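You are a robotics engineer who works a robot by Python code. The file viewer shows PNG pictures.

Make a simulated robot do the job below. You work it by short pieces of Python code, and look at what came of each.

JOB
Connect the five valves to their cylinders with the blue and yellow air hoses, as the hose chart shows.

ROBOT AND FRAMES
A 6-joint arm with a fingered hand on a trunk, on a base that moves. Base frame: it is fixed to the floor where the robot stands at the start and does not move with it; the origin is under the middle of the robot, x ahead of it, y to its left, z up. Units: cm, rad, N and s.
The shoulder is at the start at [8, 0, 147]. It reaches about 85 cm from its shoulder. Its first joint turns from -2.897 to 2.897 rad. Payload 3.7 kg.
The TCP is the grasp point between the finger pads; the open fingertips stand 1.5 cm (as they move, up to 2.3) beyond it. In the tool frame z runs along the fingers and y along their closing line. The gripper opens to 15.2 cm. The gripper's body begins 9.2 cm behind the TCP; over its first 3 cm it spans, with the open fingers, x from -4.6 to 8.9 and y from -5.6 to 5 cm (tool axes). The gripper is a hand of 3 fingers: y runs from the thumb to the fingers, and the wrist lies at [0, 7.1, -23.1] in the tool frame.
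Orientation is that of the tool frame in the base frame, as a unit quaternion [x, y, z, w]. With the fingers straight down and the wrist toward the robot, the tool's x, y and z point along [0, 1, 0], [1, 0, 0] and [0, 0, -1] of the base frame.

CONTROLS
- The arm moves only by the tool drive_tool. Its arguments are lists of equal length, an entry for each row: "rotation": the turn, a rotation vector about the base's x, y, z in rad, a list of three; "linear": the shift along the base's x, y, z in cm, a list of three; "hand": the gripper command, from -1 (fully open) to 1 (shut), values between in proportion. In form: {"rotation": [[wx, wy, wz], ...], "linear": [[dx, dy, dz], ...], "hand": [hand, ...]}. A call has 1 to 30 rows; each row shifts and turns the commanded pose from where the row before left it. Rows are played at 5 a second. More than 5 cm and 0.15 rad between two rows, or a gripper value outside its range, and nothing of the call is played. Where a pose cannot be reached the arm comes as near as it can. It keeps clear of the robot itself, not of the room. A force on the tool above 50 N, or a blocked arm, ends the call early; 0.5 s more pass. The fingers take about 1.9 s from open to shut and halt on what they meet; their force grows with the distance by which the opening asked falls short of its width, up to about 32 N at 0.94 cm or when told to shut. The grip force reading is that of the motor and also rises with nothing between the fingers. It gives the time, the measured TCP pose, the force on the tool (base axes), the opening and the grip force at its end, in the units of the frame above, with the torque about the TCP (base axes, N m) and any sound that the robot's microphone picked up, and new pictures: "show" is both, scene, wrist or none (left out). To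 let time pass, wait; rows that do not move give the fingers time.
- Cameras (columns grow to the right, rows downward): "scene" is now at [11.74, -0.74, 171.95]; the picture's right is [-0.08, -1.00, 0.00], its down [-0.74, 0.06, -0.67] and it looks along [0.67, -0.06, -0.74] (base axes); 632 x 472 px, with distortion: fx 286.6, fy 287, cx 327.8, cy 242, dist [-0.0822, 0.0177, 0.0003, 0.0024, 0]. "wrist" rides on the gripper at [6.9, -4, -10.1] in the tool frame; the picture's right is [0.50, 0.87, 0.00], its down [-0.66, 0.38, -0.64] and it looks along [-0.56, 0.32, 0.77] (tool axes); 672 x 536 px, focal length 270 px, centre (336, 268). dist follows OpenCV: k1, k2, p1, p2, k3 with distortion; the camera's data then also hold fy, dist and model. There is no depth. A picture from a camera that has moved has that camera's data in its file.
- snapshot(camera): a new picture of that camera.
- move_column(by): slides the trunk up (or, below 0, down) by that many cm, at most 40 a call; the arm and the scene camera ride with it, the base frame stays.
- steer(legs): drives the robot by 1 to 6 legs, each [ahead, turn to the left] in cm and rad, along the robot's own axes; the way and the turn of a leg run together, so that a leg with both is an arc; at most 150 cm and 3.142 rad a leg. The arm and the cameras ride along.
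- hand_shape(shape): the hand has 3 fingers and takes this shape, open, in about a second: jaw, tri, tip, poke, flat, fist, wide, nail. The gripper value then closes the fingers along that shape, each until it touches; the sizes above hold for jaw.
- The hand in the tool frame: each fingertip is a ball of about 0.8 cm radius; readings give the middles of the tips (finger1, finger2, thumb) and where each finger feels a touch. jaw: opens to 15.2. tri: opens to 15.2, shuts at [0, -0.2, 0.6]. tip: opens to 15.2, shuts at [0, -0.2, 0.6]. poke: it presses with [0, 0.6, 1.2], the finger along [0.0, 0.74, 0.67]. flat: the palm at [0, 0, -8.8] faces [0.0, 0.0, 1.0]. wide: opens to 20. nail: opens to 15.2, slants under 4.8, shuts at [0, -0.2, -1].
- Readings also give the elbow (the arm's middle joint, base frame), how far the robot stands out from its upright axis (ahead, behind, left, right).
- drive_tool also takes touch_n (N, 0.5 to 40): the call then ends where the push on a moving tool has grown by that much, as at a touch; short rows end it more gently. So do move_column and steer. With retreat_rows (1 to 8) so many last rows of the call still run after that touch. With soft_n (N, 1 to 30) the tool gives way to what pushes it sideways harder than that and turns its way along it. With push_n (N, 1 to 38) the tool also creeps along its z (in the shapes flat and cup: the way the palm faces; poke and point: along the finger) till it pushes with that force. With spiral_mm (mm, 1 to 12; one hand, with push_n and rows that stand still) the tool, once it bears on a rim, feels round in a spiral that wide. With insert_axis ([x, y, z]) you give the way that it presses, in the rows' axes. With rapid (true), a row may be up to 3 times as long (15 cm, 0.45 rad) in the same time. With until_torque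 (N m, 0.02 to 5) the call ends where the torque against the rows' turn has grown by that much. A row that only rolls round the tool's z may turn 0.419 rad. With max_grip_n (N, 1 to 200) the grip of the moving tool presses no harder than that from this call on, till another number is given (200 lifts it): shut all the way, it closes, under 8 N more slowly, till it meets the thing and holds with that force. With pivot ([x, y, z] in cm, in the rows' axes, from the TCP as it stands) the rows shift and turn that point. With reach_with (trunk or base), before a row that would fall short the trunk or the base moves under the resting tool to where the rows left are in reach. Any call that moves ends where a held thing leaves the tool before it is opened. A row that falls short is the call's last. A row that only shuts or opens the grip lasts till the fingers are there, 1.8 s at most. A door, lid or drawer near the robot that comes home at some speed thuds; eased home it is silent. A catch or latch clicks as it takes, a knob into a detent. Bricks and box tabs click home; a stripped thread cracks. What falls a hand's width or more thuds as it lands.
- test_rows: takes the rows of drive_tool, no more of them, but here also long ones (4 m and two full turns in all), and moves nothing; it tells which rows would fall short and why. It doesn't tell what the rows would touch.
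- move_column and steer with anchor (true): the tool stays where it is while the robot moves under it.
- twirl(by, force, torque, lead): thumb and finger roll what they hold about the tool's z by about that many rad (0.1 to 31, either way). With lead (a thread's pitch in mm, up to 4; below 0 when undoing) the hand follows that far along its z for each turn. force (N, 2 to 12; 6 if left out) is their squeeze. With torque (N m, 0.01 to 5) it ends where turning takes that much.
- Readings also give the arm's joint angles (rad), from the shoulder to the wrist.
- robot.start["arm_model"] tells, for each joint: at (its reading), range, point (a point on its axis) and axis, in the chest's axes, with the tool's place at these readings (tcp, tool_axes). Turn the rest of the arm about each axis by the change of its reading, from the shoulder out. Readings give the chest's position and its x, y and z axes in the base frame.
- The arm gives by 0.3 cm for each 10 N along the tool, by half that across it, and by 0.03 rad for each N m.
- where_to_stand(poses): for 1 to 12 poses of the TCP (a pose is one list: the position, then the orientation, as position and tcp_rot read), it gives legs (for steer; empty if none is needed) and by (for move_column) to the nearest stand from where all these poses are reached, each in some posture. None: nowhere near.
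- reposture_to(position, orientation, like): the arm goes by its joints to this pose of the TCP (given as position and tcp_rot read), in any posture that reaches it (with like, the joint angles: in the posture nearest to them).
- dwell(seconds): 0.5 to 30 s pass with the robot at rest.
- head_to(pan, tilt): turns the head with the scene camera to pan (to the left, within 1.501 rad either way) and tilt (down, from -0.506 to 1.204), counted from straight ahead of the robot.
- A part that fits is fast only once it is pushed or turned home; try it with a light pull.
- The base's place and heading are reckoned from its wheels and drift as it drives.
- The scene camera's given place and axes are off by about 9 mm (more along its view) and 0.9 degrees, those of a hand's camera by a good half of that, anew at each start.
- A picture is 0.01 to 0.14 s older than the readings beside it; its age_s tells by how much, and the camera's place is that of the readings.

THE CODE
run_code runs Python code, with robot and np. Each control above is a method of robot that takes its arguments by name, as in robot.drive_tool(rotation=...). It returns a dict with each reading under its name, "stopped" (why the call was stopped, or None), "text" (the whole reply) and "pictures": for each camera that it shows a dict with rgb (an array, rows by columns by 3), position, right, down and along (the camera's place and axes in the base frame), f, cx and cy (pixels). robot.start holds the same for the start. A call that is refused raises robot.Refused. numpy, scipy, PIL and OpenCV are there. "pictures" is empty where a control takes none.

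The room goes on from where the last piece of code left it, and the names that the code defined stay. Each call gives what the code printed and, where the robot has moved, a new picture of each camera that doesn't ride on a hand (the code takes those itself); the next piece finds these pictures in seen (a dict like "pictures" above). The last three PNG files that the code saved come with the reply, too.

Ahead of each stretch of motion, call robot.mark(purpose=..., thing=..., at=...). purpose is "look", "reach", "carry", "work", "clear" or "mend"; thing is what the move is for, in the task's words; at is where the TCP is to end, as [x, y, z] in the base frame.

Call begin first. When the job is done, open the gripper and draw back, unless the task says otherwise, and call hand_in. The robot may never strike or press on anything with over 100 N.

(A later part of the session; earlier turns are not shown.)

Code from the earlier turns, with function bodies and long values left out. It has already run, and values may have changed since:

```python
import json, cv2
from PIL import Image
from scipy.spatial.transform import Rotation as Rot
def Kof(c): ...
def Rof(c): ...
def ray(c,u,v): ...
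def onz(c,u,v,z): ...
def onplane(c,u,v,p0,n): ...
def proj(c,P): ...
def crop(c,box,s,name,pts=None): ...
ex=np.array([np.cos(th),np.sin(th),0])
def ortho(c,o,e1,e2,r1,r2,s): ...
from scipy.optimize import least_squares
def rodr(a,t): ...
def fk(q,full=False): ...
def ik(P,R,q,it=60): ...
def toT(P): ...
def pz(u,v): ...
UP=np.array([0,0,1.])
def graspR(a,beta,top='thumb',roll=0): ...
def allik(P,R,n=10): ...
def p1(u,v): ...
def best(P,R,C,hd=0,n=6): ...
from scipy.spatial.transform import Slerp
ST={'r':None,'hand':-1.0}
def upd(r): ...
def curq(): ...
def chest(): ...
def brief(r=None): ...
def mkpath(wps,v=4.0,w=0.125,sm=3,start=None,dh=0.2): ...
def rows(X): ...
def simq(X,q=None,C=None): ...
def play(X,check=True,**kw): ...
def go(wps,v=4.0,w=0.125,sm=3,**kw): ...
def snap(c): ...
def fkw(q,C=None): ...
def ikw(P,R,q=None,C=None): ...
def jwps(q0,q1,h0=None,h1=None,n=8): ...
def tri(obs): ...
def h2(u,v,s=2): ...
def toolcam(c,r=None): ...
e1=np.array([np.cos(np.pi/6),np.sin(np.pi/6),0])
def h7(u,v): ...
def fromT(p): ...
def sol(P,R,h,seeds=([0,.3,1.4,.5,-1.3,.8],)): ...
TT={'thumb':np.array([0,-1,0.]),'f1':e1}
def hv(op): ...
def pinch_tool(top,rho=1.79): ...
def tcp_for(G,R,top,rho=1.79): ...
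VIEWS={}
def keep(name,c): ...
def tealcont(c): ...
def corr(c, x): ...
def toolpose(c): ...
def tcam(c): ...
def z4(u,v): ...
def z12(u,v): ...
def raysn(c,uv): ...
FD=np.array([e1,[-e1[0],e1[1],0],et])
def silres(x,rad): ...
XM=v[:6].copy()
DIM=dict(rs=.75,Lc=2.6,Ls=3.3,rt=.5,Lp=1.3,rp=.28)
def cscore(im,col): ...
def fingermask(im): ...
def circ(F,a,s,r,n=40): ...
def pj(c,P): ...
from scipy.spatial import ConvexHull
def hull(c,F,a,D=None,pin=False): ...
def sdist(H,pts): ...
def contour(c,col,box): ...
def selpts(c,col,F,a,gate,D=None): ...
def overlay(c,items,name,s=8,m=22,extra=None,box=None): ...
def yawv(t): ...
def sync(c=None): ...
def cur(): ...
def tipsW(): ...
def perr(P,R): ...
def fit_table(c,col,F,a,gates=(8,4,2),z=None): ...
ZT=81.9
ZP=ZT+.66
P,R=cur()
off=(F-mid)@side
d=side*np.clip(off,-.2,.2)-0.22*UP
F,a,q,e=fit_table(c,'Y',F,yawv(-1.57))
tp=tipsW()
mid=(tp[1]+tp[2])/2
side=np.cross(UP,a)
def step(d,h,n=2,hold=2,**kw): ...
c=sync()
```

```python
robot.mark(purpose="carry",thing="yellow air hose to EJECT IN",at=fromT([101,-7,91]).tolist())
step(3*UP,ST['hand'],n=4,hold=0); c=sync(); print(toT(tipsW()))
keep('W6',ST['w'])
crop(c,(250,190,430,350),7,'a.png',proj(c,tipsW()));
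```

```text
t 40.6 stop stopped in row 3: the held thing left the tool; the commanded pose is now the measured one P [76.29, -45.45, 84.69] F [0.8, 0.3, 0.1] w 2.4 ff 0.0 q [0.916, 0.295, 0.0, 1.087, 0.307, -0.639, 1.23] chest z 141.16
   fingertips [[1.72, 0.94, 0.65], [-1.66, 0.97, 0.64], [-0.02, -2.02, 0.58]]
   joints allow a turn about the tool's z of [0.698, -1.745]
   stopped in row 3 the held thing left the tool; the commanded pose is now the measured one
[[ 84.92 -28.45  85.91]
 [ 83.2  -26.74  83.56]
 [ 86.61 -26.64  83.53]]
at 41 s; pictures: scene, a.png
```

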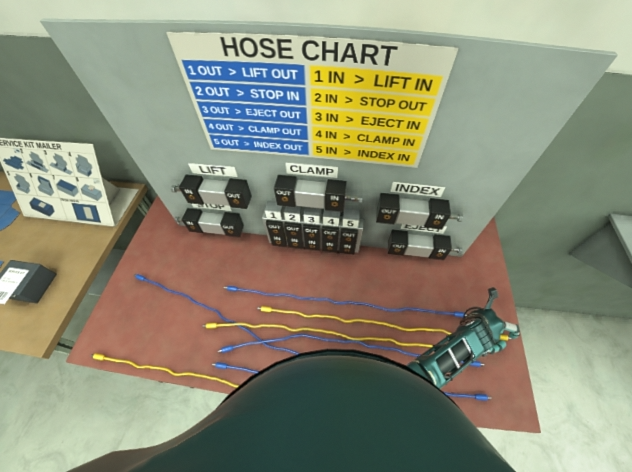

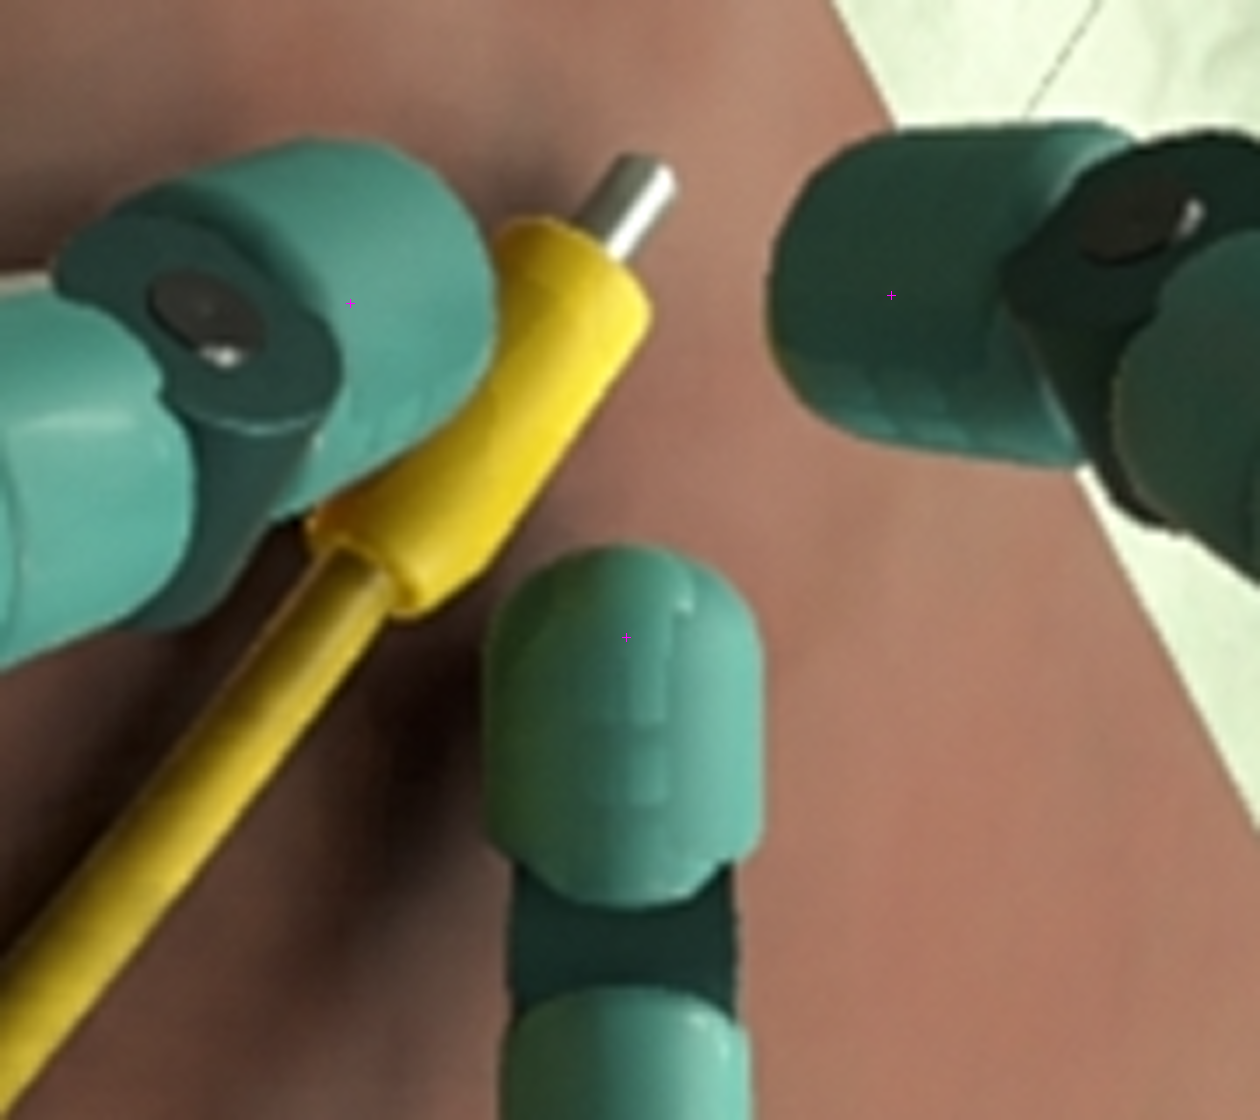

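```python
F,a,q,e=fit_table(c,'Y',F,yawv(-1.57)); print(toT(F),toT(a),e,len(q))
tp=tipsW(); mid=(tp[1]+tp[2])/2; side=np.cross(UP,a); lat=(F-mid)@side-0.0; back=(F-mid)@a; print('lat',lat,'back',back)
d=side*np.clip(lat,-.15,.15)+(82.85-mid[2])*UP+a*(back-2.1)
robot.mark(purpose="mend",thing="yellow air hose, right plug",at=(cur()[0]+d).tolist())
lin=[(d/2).tolist()]*2+[[0,0,-.15]]*2+[[0,0,0]]*4
r=upd(robot.drive_tool(rotation=[[0,0,0]]*8,linear=lin,hand=[ST['hand']]*2+[1]*6,max_grip_n=6)); ST['hand']=1.0; brief()
c=sync(); print(toT(tipsW()))
crop(c,(250,190,430,350),7,'a.png',proj(c,tipsW()));
```

```text
[ 84.81 -28.85  82.56] [ 0.08 -1.    0.  ] 0.43122628789661166 96
lat -0.2518845913039791 back 2.1440050098837267
t 42.3 stop None P [76.22, -45.44, 83.78] F [0.5, 0.2, 3.3] w 1.18 ff 6.2 q [0.922, 0.304, 0.0, 1.038, 0.33, -0.599, 1.201] chest z 141.1
   mean force [-0.21, -0.47, 3.45]
   fingertips [[0.52, 0.37, 0.44], [-1.26, 0.76, 0.51], [0.02, -1.37, 0.47]]
   touch [[0.24, 0.15, 1.14], [-1.13, 0.21, 0.58], [-0.36, -0.97, 0.61]]
   joints allow a turn about the tool's z of [0.524, -1.745]
[[ 84.55 -27.67  84.15]
 [ 83.32 -26.94  83.02]
 [ 85.8  -26.93  83.08]]
at 42 s; pictures: scene, a.png
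```

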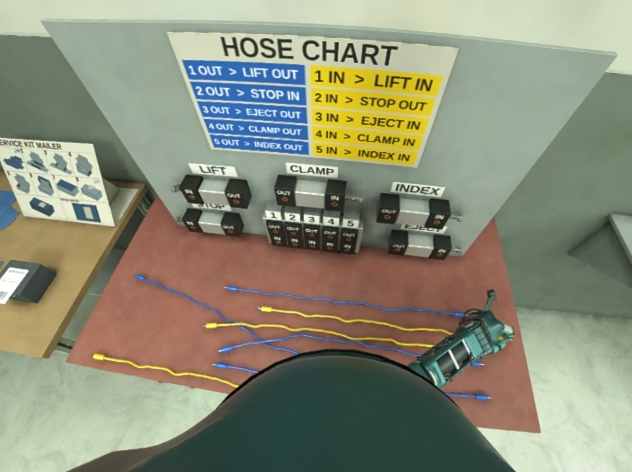

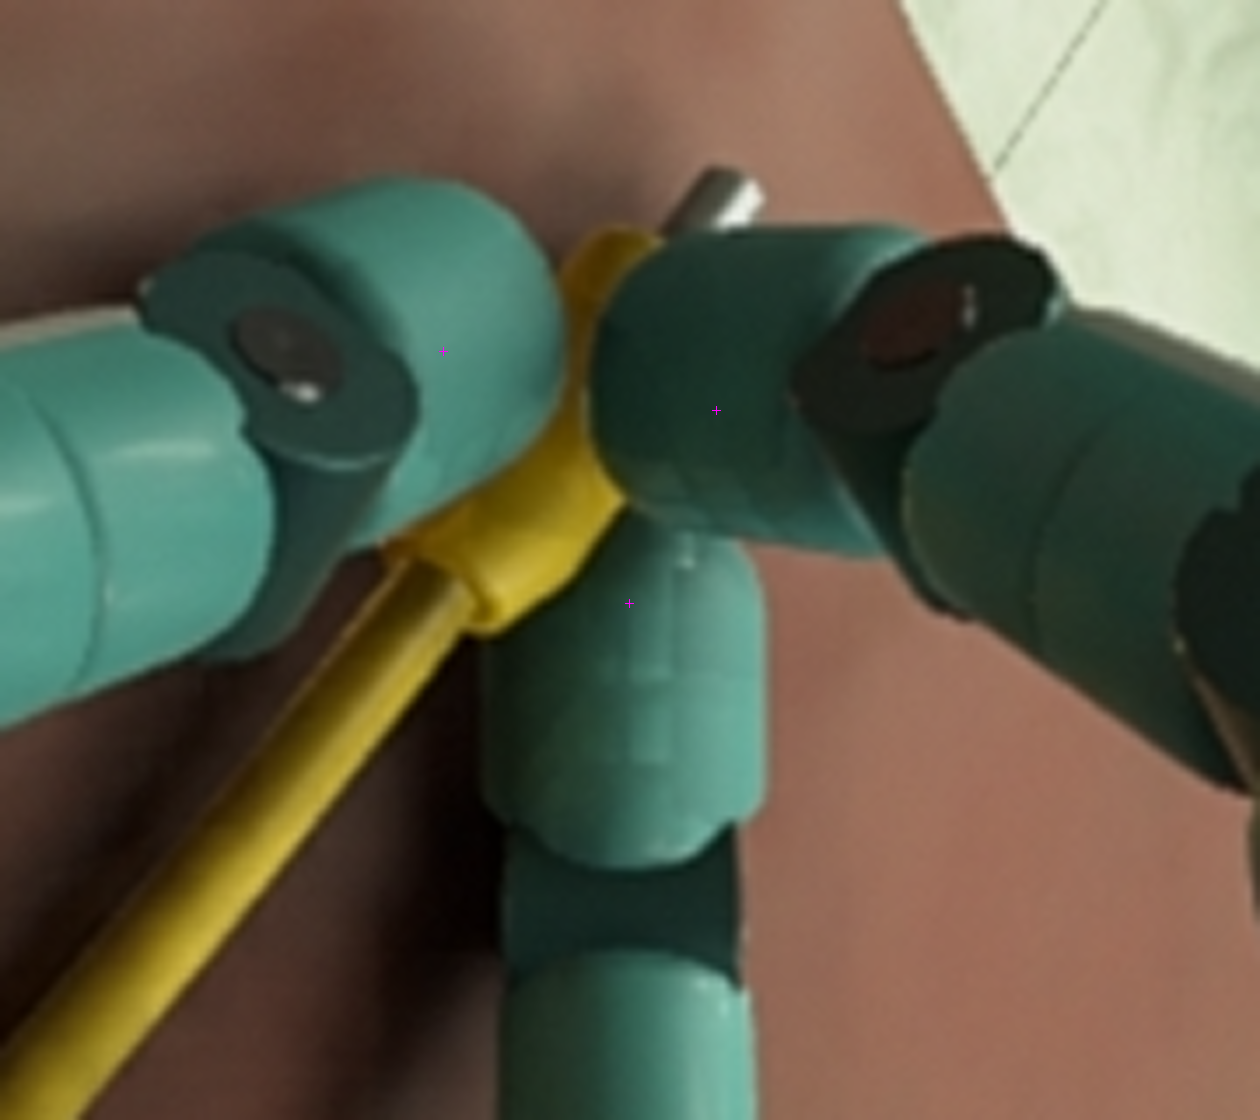

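```python
keep('W7',ST['w'])
robot.mark(purpose="carry",thing="yellow air hose to EJECT IN",at=fromT([101,-7,91]).tolist())
r=upd(robot.drive_tool(rotation=[[0,0,0]]*5,linear=[[0,0,z] for z in (.3,.5,.8,.8,.6)],hand=[1]*5)); brief()
c=sync(); print(toT(tipsW()))
keep('W8',ST['w'])
crop(c,(250,190,430,350),7,'a.png',proj(c,tipsW()));
```

```text
t 43.6 stop None P [76.11, -45.42, 86.61] F [-1.6, 0.8, -0.4] w 1.14 ff 4.0 q [0.922, 0.272, 0.0, 1.197, 0.281, -0.726, 1.264] chest z 141.1
   fingertips [[0.52, 0.37, 0.44], [-1.46, 0.77, 0.58], [0.02, -1.37, 0.47]]
   touch [[-0.06, 0.14, 0.85], [-1.11, 0.27, 0.56], [-0.39, -0.83, 0.64]]
   joints allow a turn about the tool's z of [0.698, -2.269]
[[ 84.51 -27.59  87.02]
 [ 83.17 -26.82  85.71]
 [ 85.77 -26.84  85.94]]
at 44 s; pictures: scene, a.png
```

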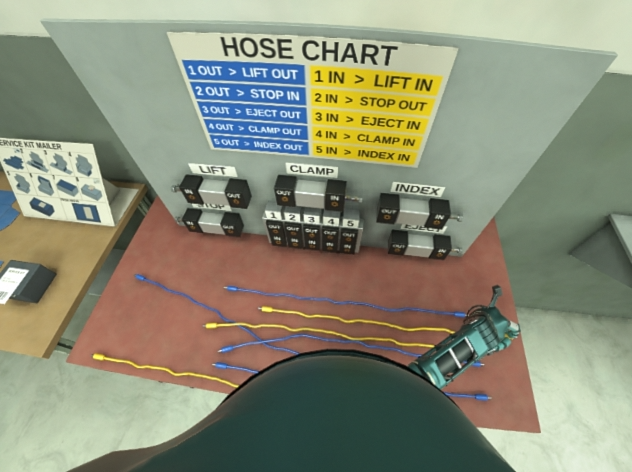

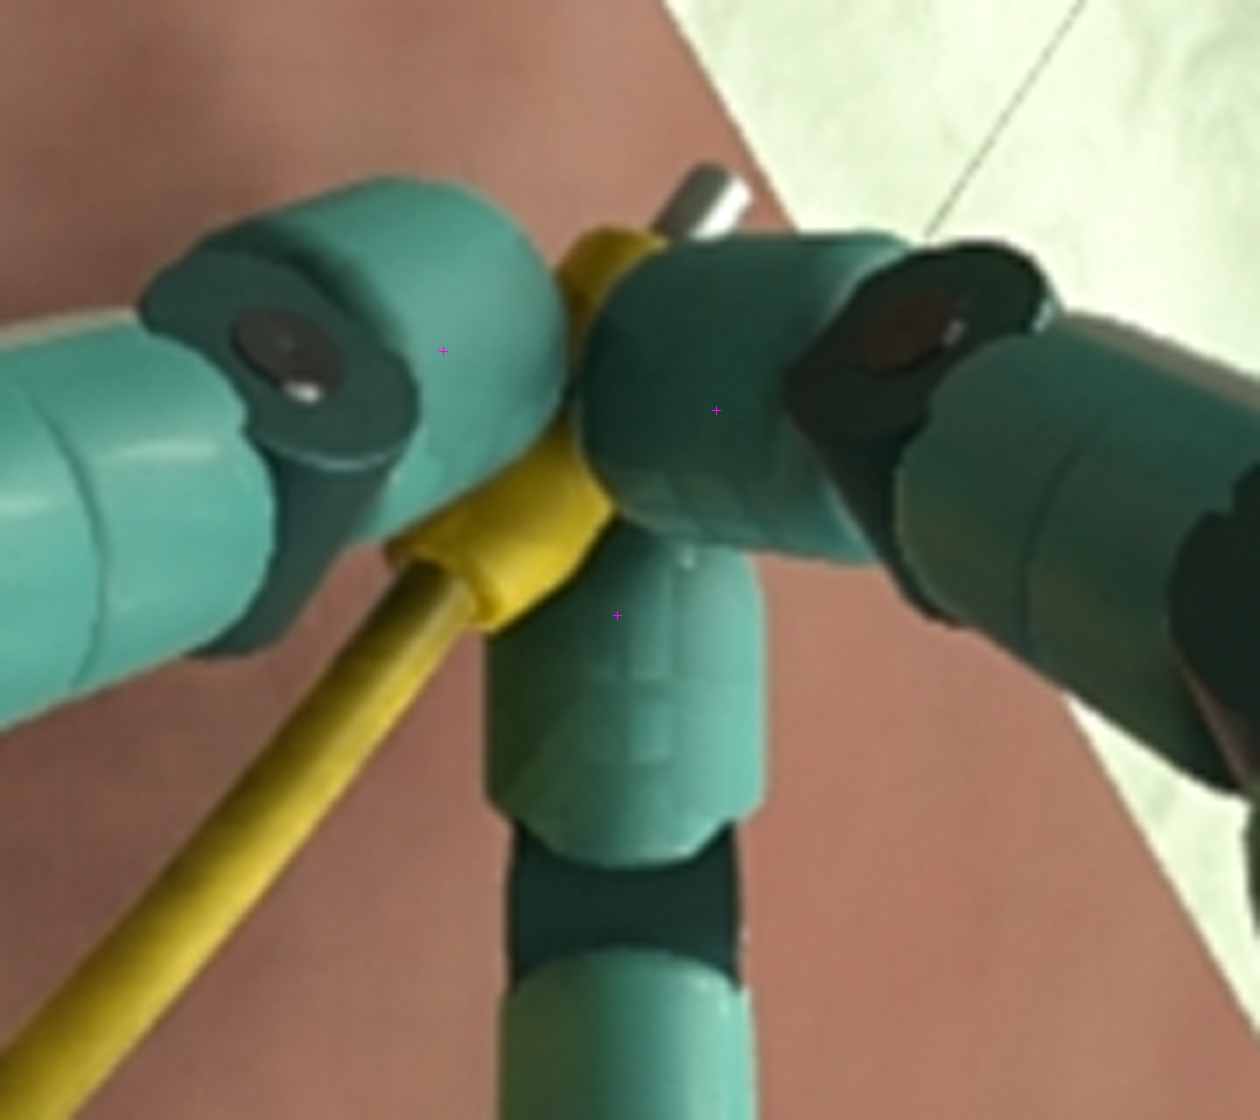

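```python
def pincont(c,F,a,gate=3):
    # edge points of the metal pin, found along the normals of the model's outline
    uv,H=hull(c,F,a,pin=True); V=uv[H.vertices]; im=cv2.GaussianBlur(c['rgb'].astype(np.float32),(0,0),.5)
    _,Hs=hull(c,F,a); fm=cv2.dilate(cv2.morphologyEx(fingermask(c['rgb']).astype(np.uint8),cv2.MORPH_OPEN,np.ones((5,5),np.uint8)),np.ones((5,5),np.uint8))
    V2=np.r_[V,V[:1]]; s=np.r_[0,np.cumsum(np.linalg.norm(np.diff(V2,axis=0),axis=1))]; out=[]
    for t in np.arange(0,s[-1],1.0):
        p_=np.array([np.interp(t,s,V2[:,i]) for i in (0,1)])
        if sdist(Hs,p_[None])[0]<2 or fm[int(p_[1]),int(p_[0])]: continue
        n=H.equations[np.argmax(H.equations[:,:2]@p_+H.equations[:,2]),:2]
        ts=np.arange(-gate,gate+.01,.25); Pp=(p_+ts[:,None]*n).astype(np.float32)
        v=cv2.remap(im,Pp[:,0][None],Pp[:,1][None],cv2.INTER_LINEAR)[0]
        ch=np.c_[(v[:,0]-v[:,1])/(v.sum(1)+30)*600,np.minimum(v.mean(1),190)*.5]
        g=np.linalg.norm(ch[2:]-ch[:-2],axis=1); k=np.argmax(g)
        if g[k]>3 and 0<k<len(g)-1: out.append(Pp[k+1])
    return np.array(out).reshape(-1,2)
def fit_hand(col,F,a,gates=(5,3,2),w=None,tips=None,show='a.png',usepin=True,prior=None):
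    c=corr(tcam(w or ST['w']),XM); tips=np.array(ST['r']['fingertips']) if tips is None else tips
    u=np.cross(a,[0,0,1.]);u/=np.linalg.norm(u);w_=np.cross(a,u)
    un=lambda v:(v[:3],(a+v[3]*u+v[4]*w_)/np.linalg.norm(a+v[3]*u+v[4]*w_))
    v=np.r_[F,0,0]
    for g in gates:
        q=selpts(c,col,*un(v),g); qp=pincont(c,*un(v),min(g,3)) if usepin else np.zeros((0,2))
        def res(v):
            F_,a_=un(v); d=np.linalg.norm(np.cross(tips-F_,a_),axis=1)
            return np.r_[sdist(hull(c,F_,a_)[1],q)*.6,sdist(hull(c,F_,a_,pin=True)[1],qp)*.8,(d[1]-d[2])/.06,(d-1.38)/.15,(F_-F)/(prior or .5),v[3:]/((prior or .5)*.3)]
        s=least_squares(res,v,loss='soft_l1',f_scale=.7); v=s.x
    F_,a_=un(v)
    print('inhand F',F_,'a',a_,'tilt',np.degrees(np.arccos(a_[2])).round(1),'beta',(90-np.degrees(np.arctan2(a_@e1,a_[2]))).round(1),'d',np.linalg.norm(np.cross(tips-F_,a_),axis=1),'back',(F_-tips)@a_,'n',len(q),len(qp),'rms',np.sqrt(np.mean(s.fun[:len(q)+len(qp)]**2)).round(2))
    if show: overlay(c,[(F_,a_,np.r_[q,qp])],show,10,18)
    return F_,a_
P7,R7=toolpose(W7:=VIEWS['W7'][0]); c7=corr(W7,XM)
F7,a7,q,e=fit_table(c7,'Y',F,a); print(toT(F7),toT(a7),e)
Fh,ah=R7.T@(F7-P7),R7.T@a7; print(Fh,ah)
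Fh,ah=fit_hand('Y',Fh,ah)
```

```text
[ 84.36 -29.01  82.56] [ 0. -1.  0.] 0.08725447672378091
[-0.02  0.29  2.46] [0.5  0.29 0.81]
inhand F [0.05 0.17 2.26] a [0.45 0.28 0.85] tilt 31.9 beta 58.2 d [1.39 1.31 1.31] back [1.28 1.93 1.96] n 19 25 rms 0.25
at 44 s; pictures: a.png
```

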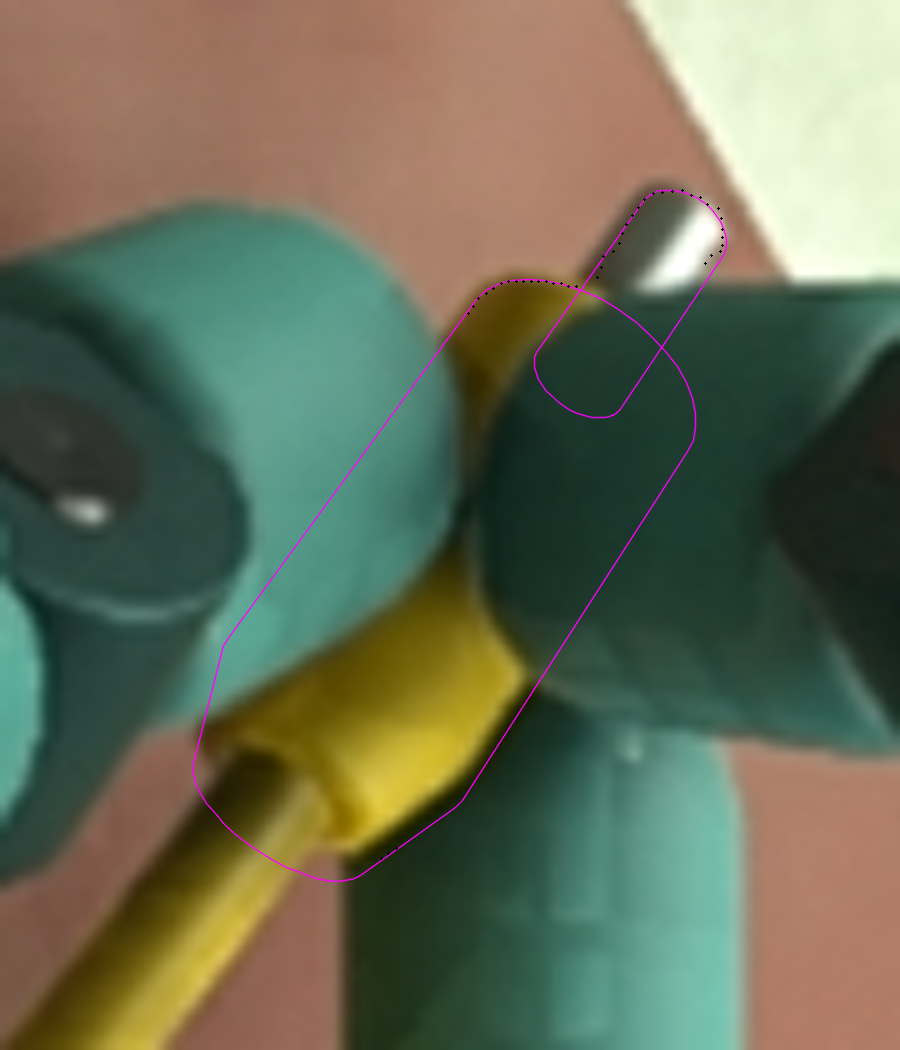

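```python
def cscore(im,col):
    a=im.astype(float); s=a.sum(2)+30
    if col=='Y': return np.minimum((a[...,1]-a[...,2])/s/0.2,1+(a[...,0]-a[...,1]+2)/s/0.03)
    return ((a[...,2]-a[...,1])/s+0.02)/0.125
def occl(c,q):
    # pixels covered by thumb or finger 1 (hand camera only)
    if c.get('dist',None) is not None: return np.zeros(len(q),bool)
    tc=corr(tcam(c),XM); tips=np.array(c.get('tips',ST['r']['fingertips'])); d=raysn(tc,q); o=np.zeros(len(q),bool)
    for i,dr in ((0,np.array([1.6,-1.4])),(2,np.array([1.1,-2.0]))):
        for t in np.linspace(0,1.3,6):
            ctr=tips[i]+t*(FD[i]*dr[0]+UP*dr[1])-tc['position']
            o|=np.linalg.norm(np.cross(d,ctr),axis=1)<1.1
    return o
def contour(c,col,box):
    x0,y0,x1,y1=[int(b) for b in box]; x0=max(x0,0);y0=max(y0,0);x1=min(x1,c['rgb'].shape[1]);y1=min(y1,c['rgb'].shape[0])
    im=c['rgb'][y0:y1,x0:x1]; sc=cv2.resize(cv2.GaussianBlur(np.clip(cscore(im,col),0,2).astype(np.float32),(0,0),.5),None,fx=4,fy=4,interpolation=cv2.INTER_LINEAR)
    fm=cv2.dilate(cv2.morphologyEx(fingermask(im).astype(np.uint8),cv2.MORPH_OPEN,np.ones((3,3),np.uint8)),np.ones((5,5),np.uint8))
    cs,_=cv2.findContours((sc>1).astype(np.uint8),cv2.RETR_LIST,cv2.CHAIN_APPROX_NONE)
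    cs=[k[:,0] for k in cs if len(k)>40]
    if not cs: return np.zeros((0,2))
    q=(np.vstack(cs)[::3]+.5)/4-.5; qi=np.clip(np.round(q).astype(int),0,[x1-x0-1,y1-y0-1])
    nf=fm[qi[:,1],qi[:,0]]>0; Q=q+[x0,y0]
    ok=~(nf&~((Q[:,0]>305)&(Q[:,0]<365)&(Q[:,1]>255)&(Q[:,1]<320)&~occl(c,Q)))&(q[:,0]>1)&(q[:,1]>1)&(q[:,0]<x1-x0-2)&(q[:,1]<y1-y0-2)
    return Q[ok]
def selpts(c,col,F,a,gate,D=None):
    D=D or DIM
    uv,H=hull(c,F,a,D); m=gate+6; q=contour(c,col,(*(uv.min(0)-m),*(uv.max(0)+m)))
    if len(q)==0: return q
    q=q[np.abs(sdist(H,q))<gate]
    Hh=ConvexHull(pj(c,np.vstack([circ(F,a,-D['Ls']+.1,.33),circ(F,a,-D['Ls']-1.5,.5)])))
    _,Hp=hull(c,F,a,D,True)
    return q[(sdist(Hh,q)>0)&(sdist(Hp,q)>1.0)]
for k in VIEWS: VIEWS[k][0]['tips']=VIEWS[k][1]['fingertips']
ks=['W4','W5','W6']; cs_=[corr(VIEWS[k][0],XM) for k in ks]
v=np.r_[.65,2.35,2.9,.47,1.25,.26,[85.05,-28.8,-1.57]*2,84.85,-28.85,-1.57]
for g in (5,3,2):
    mk=lambda v:dict(rs=v[0],Lc=v[1],Ls=v[2],rt=v[3],Lp=v[4],rp=v[5])
    pl=lambda v,j:(fromT([v[6+3*j],v[7+3*j],ZP]),yawv(v[8+3*j]))
    DIM.update(mk(v))
    sel=[(selpts(c_,'Y',*pl(v,j),g),pincont(c_,*pl(v,j),min(g,3))) for j,c_ in enumerate(cs_)]
    res=lambda v:np.concatenate([np.r_[sdist(hull(c_,*pl(v,j),mk(v))[1],sel[j][0]),sdist(hull(c_,*pl(v,j),mk(v),True)[1],sel[j][1])] for j,c_ in enumerate(cs_)]+[[(v[3]-.47)/.02]])
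    v=least_squares(res,v,loss='soft_l1',f_scale=.5).x; print(v)
DIM.update(mk(v))
ims=[overlay(c_,[pl(v,j)+(np.r_[sel[j][0],sel[j][1]],)],None,8,box=(300,200,370,300),extra=[circ(*pl(v,j),-DIM['Ls'],DIM['rt'])]) for j,c_ in enumerate(cs_)]
Image.fromarray(np.hstack(ims)).save('b.png')
Fh,ah=fit_hand('Y',Fh,ah)
```

```text
[  0.64   2.52   2.9    0.48   1.31   0.23  85.   -28.72  -1.54  85.07 -28.75  -1.55  84.79 -28.82  -1.51]
[  0.64   2.5    2.86   0.52   1.3    0.23  85.   -28.73  -1.54  85.07 -28.76  -1.55  84.79 -28.81  -1.51]
[  0.64   2.5    2.86   0.52   1.31   0.23  85.   -28.73  -1.54  85.07 -28.76  -1.55  84.79 -28.82  -1.51]
inhand F [0.04 0.18 2.32] a [0.44 0.28 0.85] tilt 31.8 beta 58.2 d [1.43 1.31 1.32] back [1.33 1.98 2.02] n 49 24 rms 0.33
at 44 s; pictures: b.png, a.png
```

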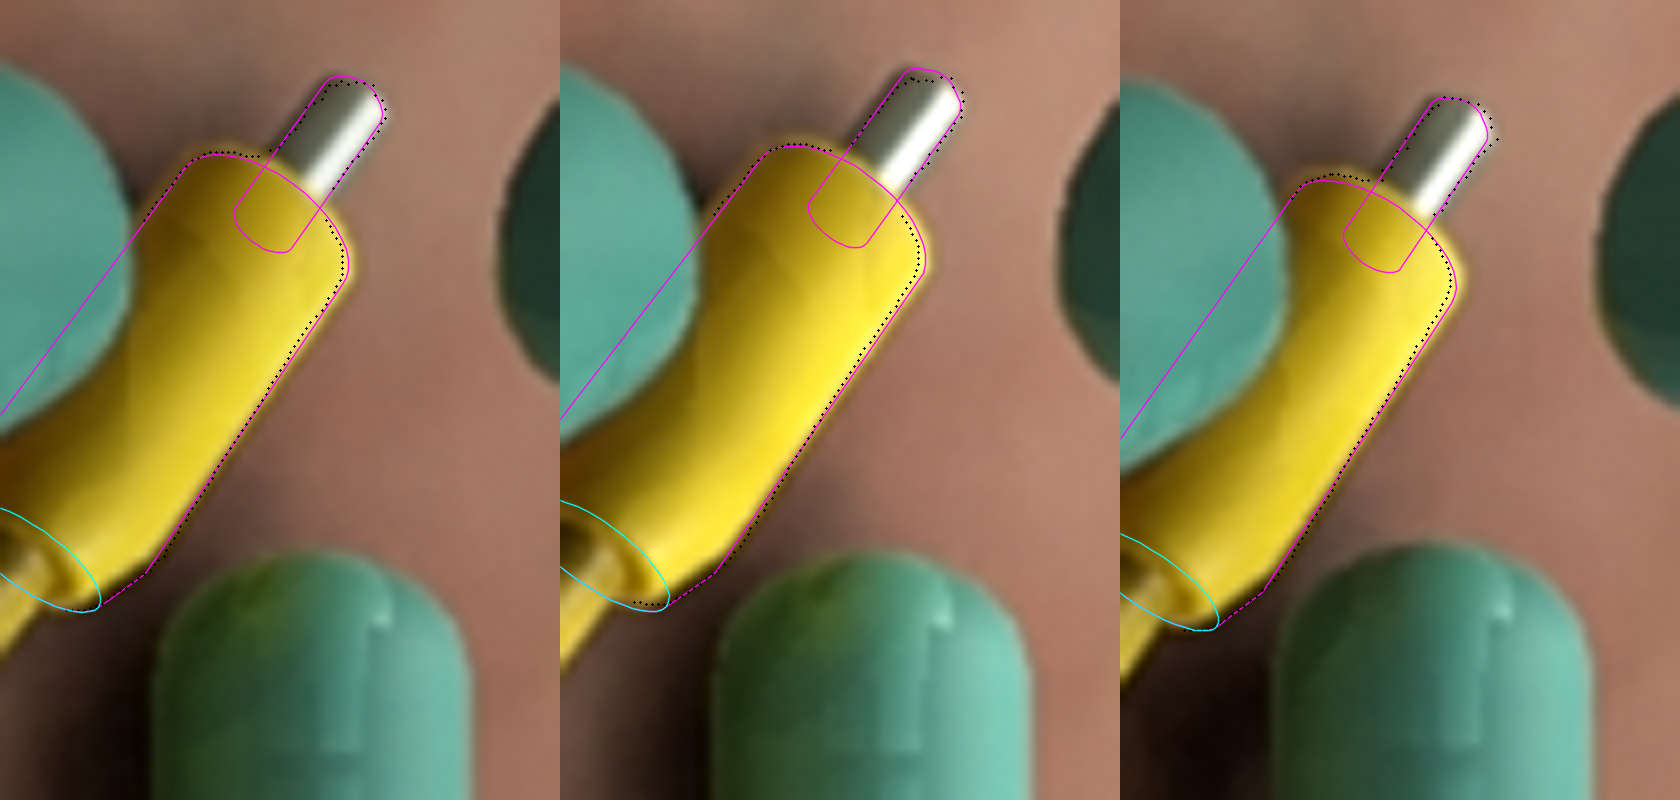

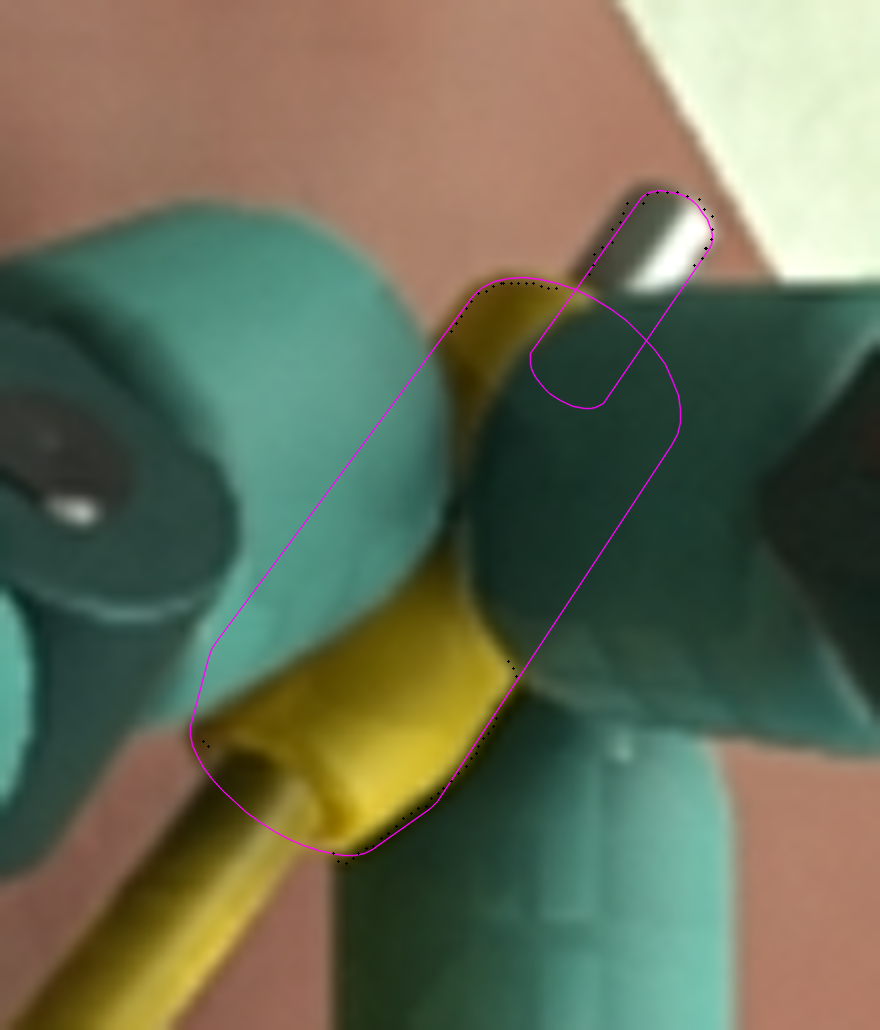

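```python
NB=ex.copy()
def insR(ah,roll=0,axis=None,top='f1'):
    axis=NB if axis is None else axis
    t=TT[top]-ah*(TT[top]@ah); t/=np.linalg.norm(t)
    u=UP-axis*(axis@UP); u/=np.linalg.norm(u); u=rodr(axis,roll)@u
    return np.array([axis,u,np.cross(axis,u)]).T@np.array([ah,t,np.cross(ah,t)])
def pose_for_tip(tip,R): return tip-R@(Fh+DIM['Lp']*ah)
def tipW(): P,R=cur(); return P+R@(Fh+DIM['Lp']*ah)
port=fromT([104.7,-7.0,91.0])
Ri=insR(ah); Pi=pose_for_tip(port-5*NB,Ri)
P,R=cur(); Rm=Slerp([0,1],Rot.from_matrix([R,Ri]))(.45).as_matrix()
X=mkpath([(P+(Pi-P)*.45+[0,0,2.5],Rm,1),(Pi,Ri,1)],v=3,w=.11)
qs,es=simq(X); print(np.c_[qs,es,toT(X[:,:3])][::3])
robot.mark(purpose="carry",thing="yellow air hose to EJECT IN",at=pose_for_tip(port+1.3*NB,Ri).tolist())
r=play(X); brief(); c=sync(); keep('W9',ST['w']); print(perr(Pi,Ri))
crop(c,(0,0,672,536),2,'b.png',proj(c,[port]));
Fh,ah=fit_hand('Y',Fh,ah)
```

```text
[[  0.92   0.27   1.2    0.28  -0.73   1.26   0.    84.57 -26.86  86.76]
 [  0.95   0.2    1.36   0.46  -0.89   0.99   0.    86.14 -24.2   88.22]
 [  0.99   0.15   1.5    0.65  -1.14   0.68   0.    88.5  -20.22  90.4 ]
 [  1.02   0.16   1.53   0.77  -1.38   0.42   0.    90.85 -16.23  91.74]
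 [  1.02   0.22   1.44   0.83  -1.58   0.17   0.    93.21 -12.24  91.9 ]
 [  0.99   0.31   1.3    0.83  -1.75  -0.07   0.    95.56  -8.26  92.07]]
t 47.5 stop None P [92.33, -28.67, 92.0] F [-0.7, -0.2, -0.4] w 1.13 ff 4.5 q [0.962, 0.358, 0.0, 1.223, 0.819, -1.789, -0.154] chest z 141.1
   fingertips [[0.52, 0.37, 0.44], [-1.26, 0.8, 0.64], [0.02, -1.37, 0.47]]
   touch [[-0.08, 0.1, 0.82], [-1.09, 0.24, 0.59], [-0.41, -0.99, 0.63]]
   joints allow a turn about the tool's z of [2.967, -2.793]
(array([ 0.04, -0.07, -0.14]), array([0.03, 0.14, 0.34]))
inhand F [0.03 0.15 2.37] a [0.45 0.3  0.84] tilt 32.9 beta 57.1 d [1.5 1.3 1.3] back [1.33 1.85 2.06] n 46 23 rms 0.42
at 47 s; pictures: scene, b.png, a.png
```

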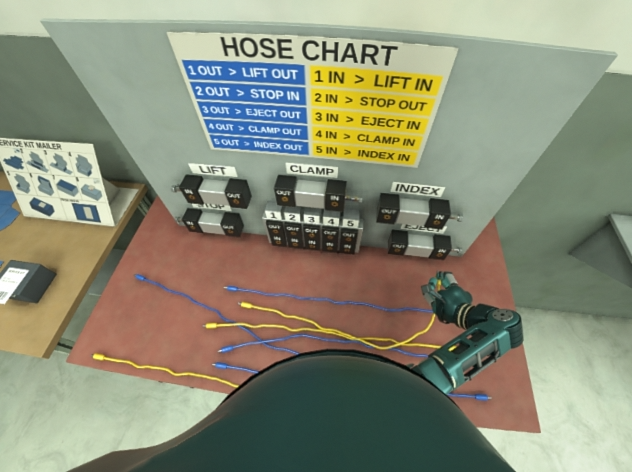

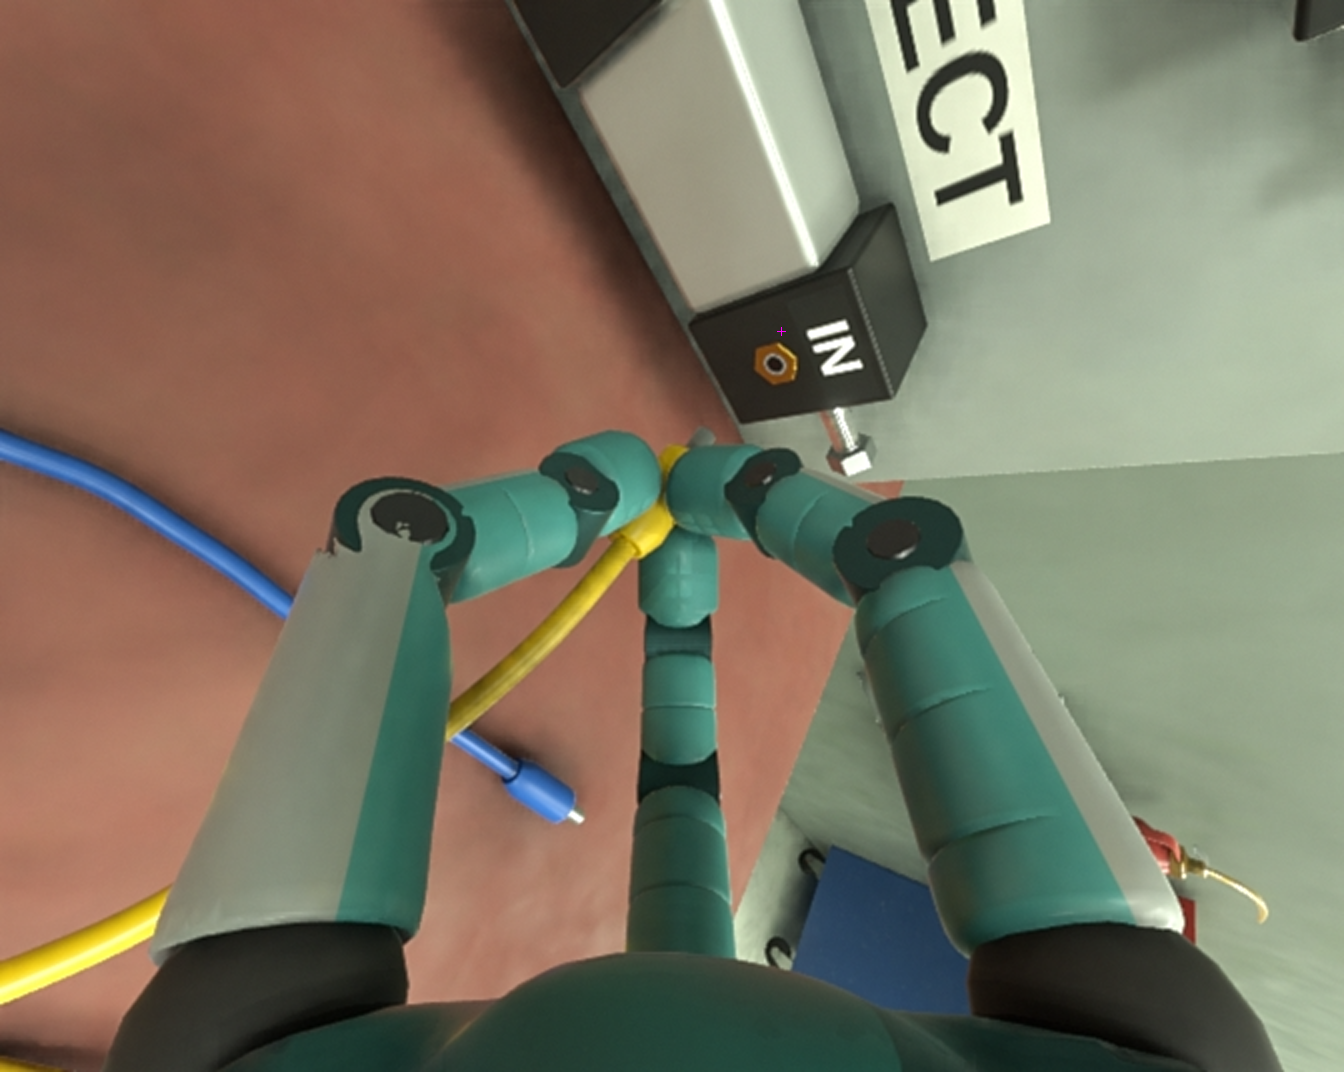

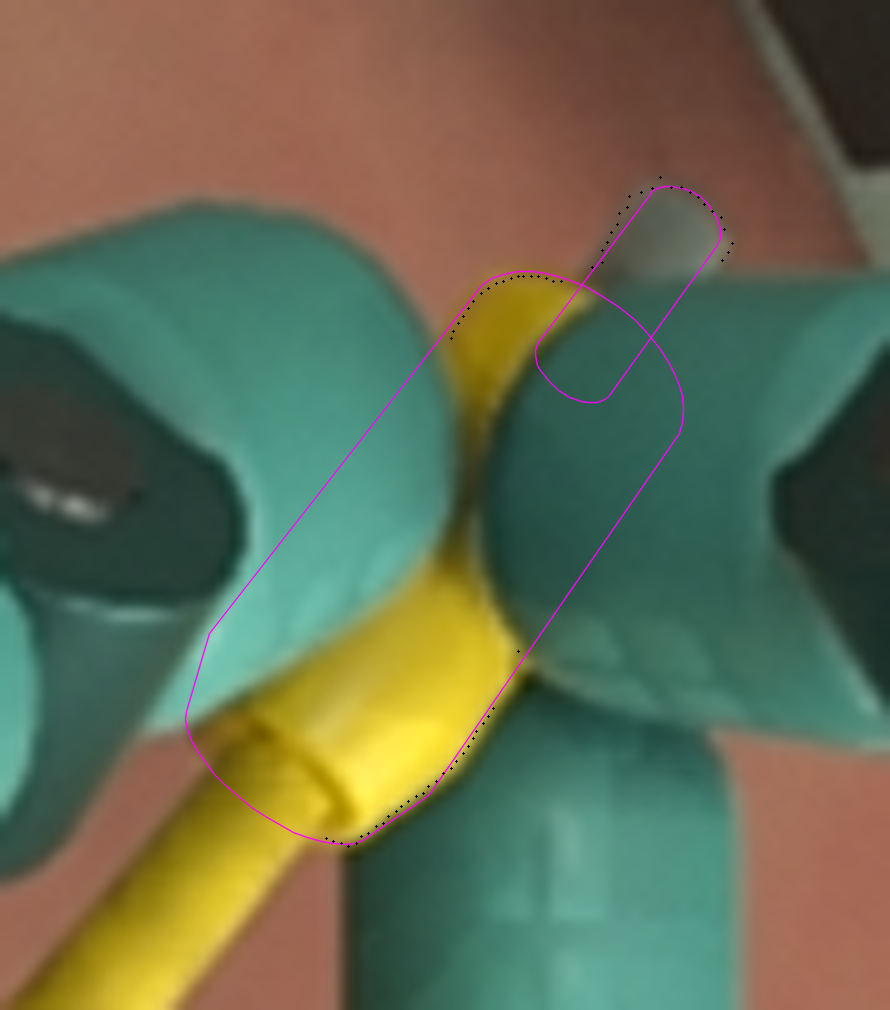

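```python
S3=snap('scene')
crop(c,(320,85,480,250),8,'a.png'); crop(c,(230,0,400,170),6,'b.png'); crop(S3,(160,150,480,270),5,'c.png');
```

```text
at 47 s; pictures: a.png, b.png, c.png
```

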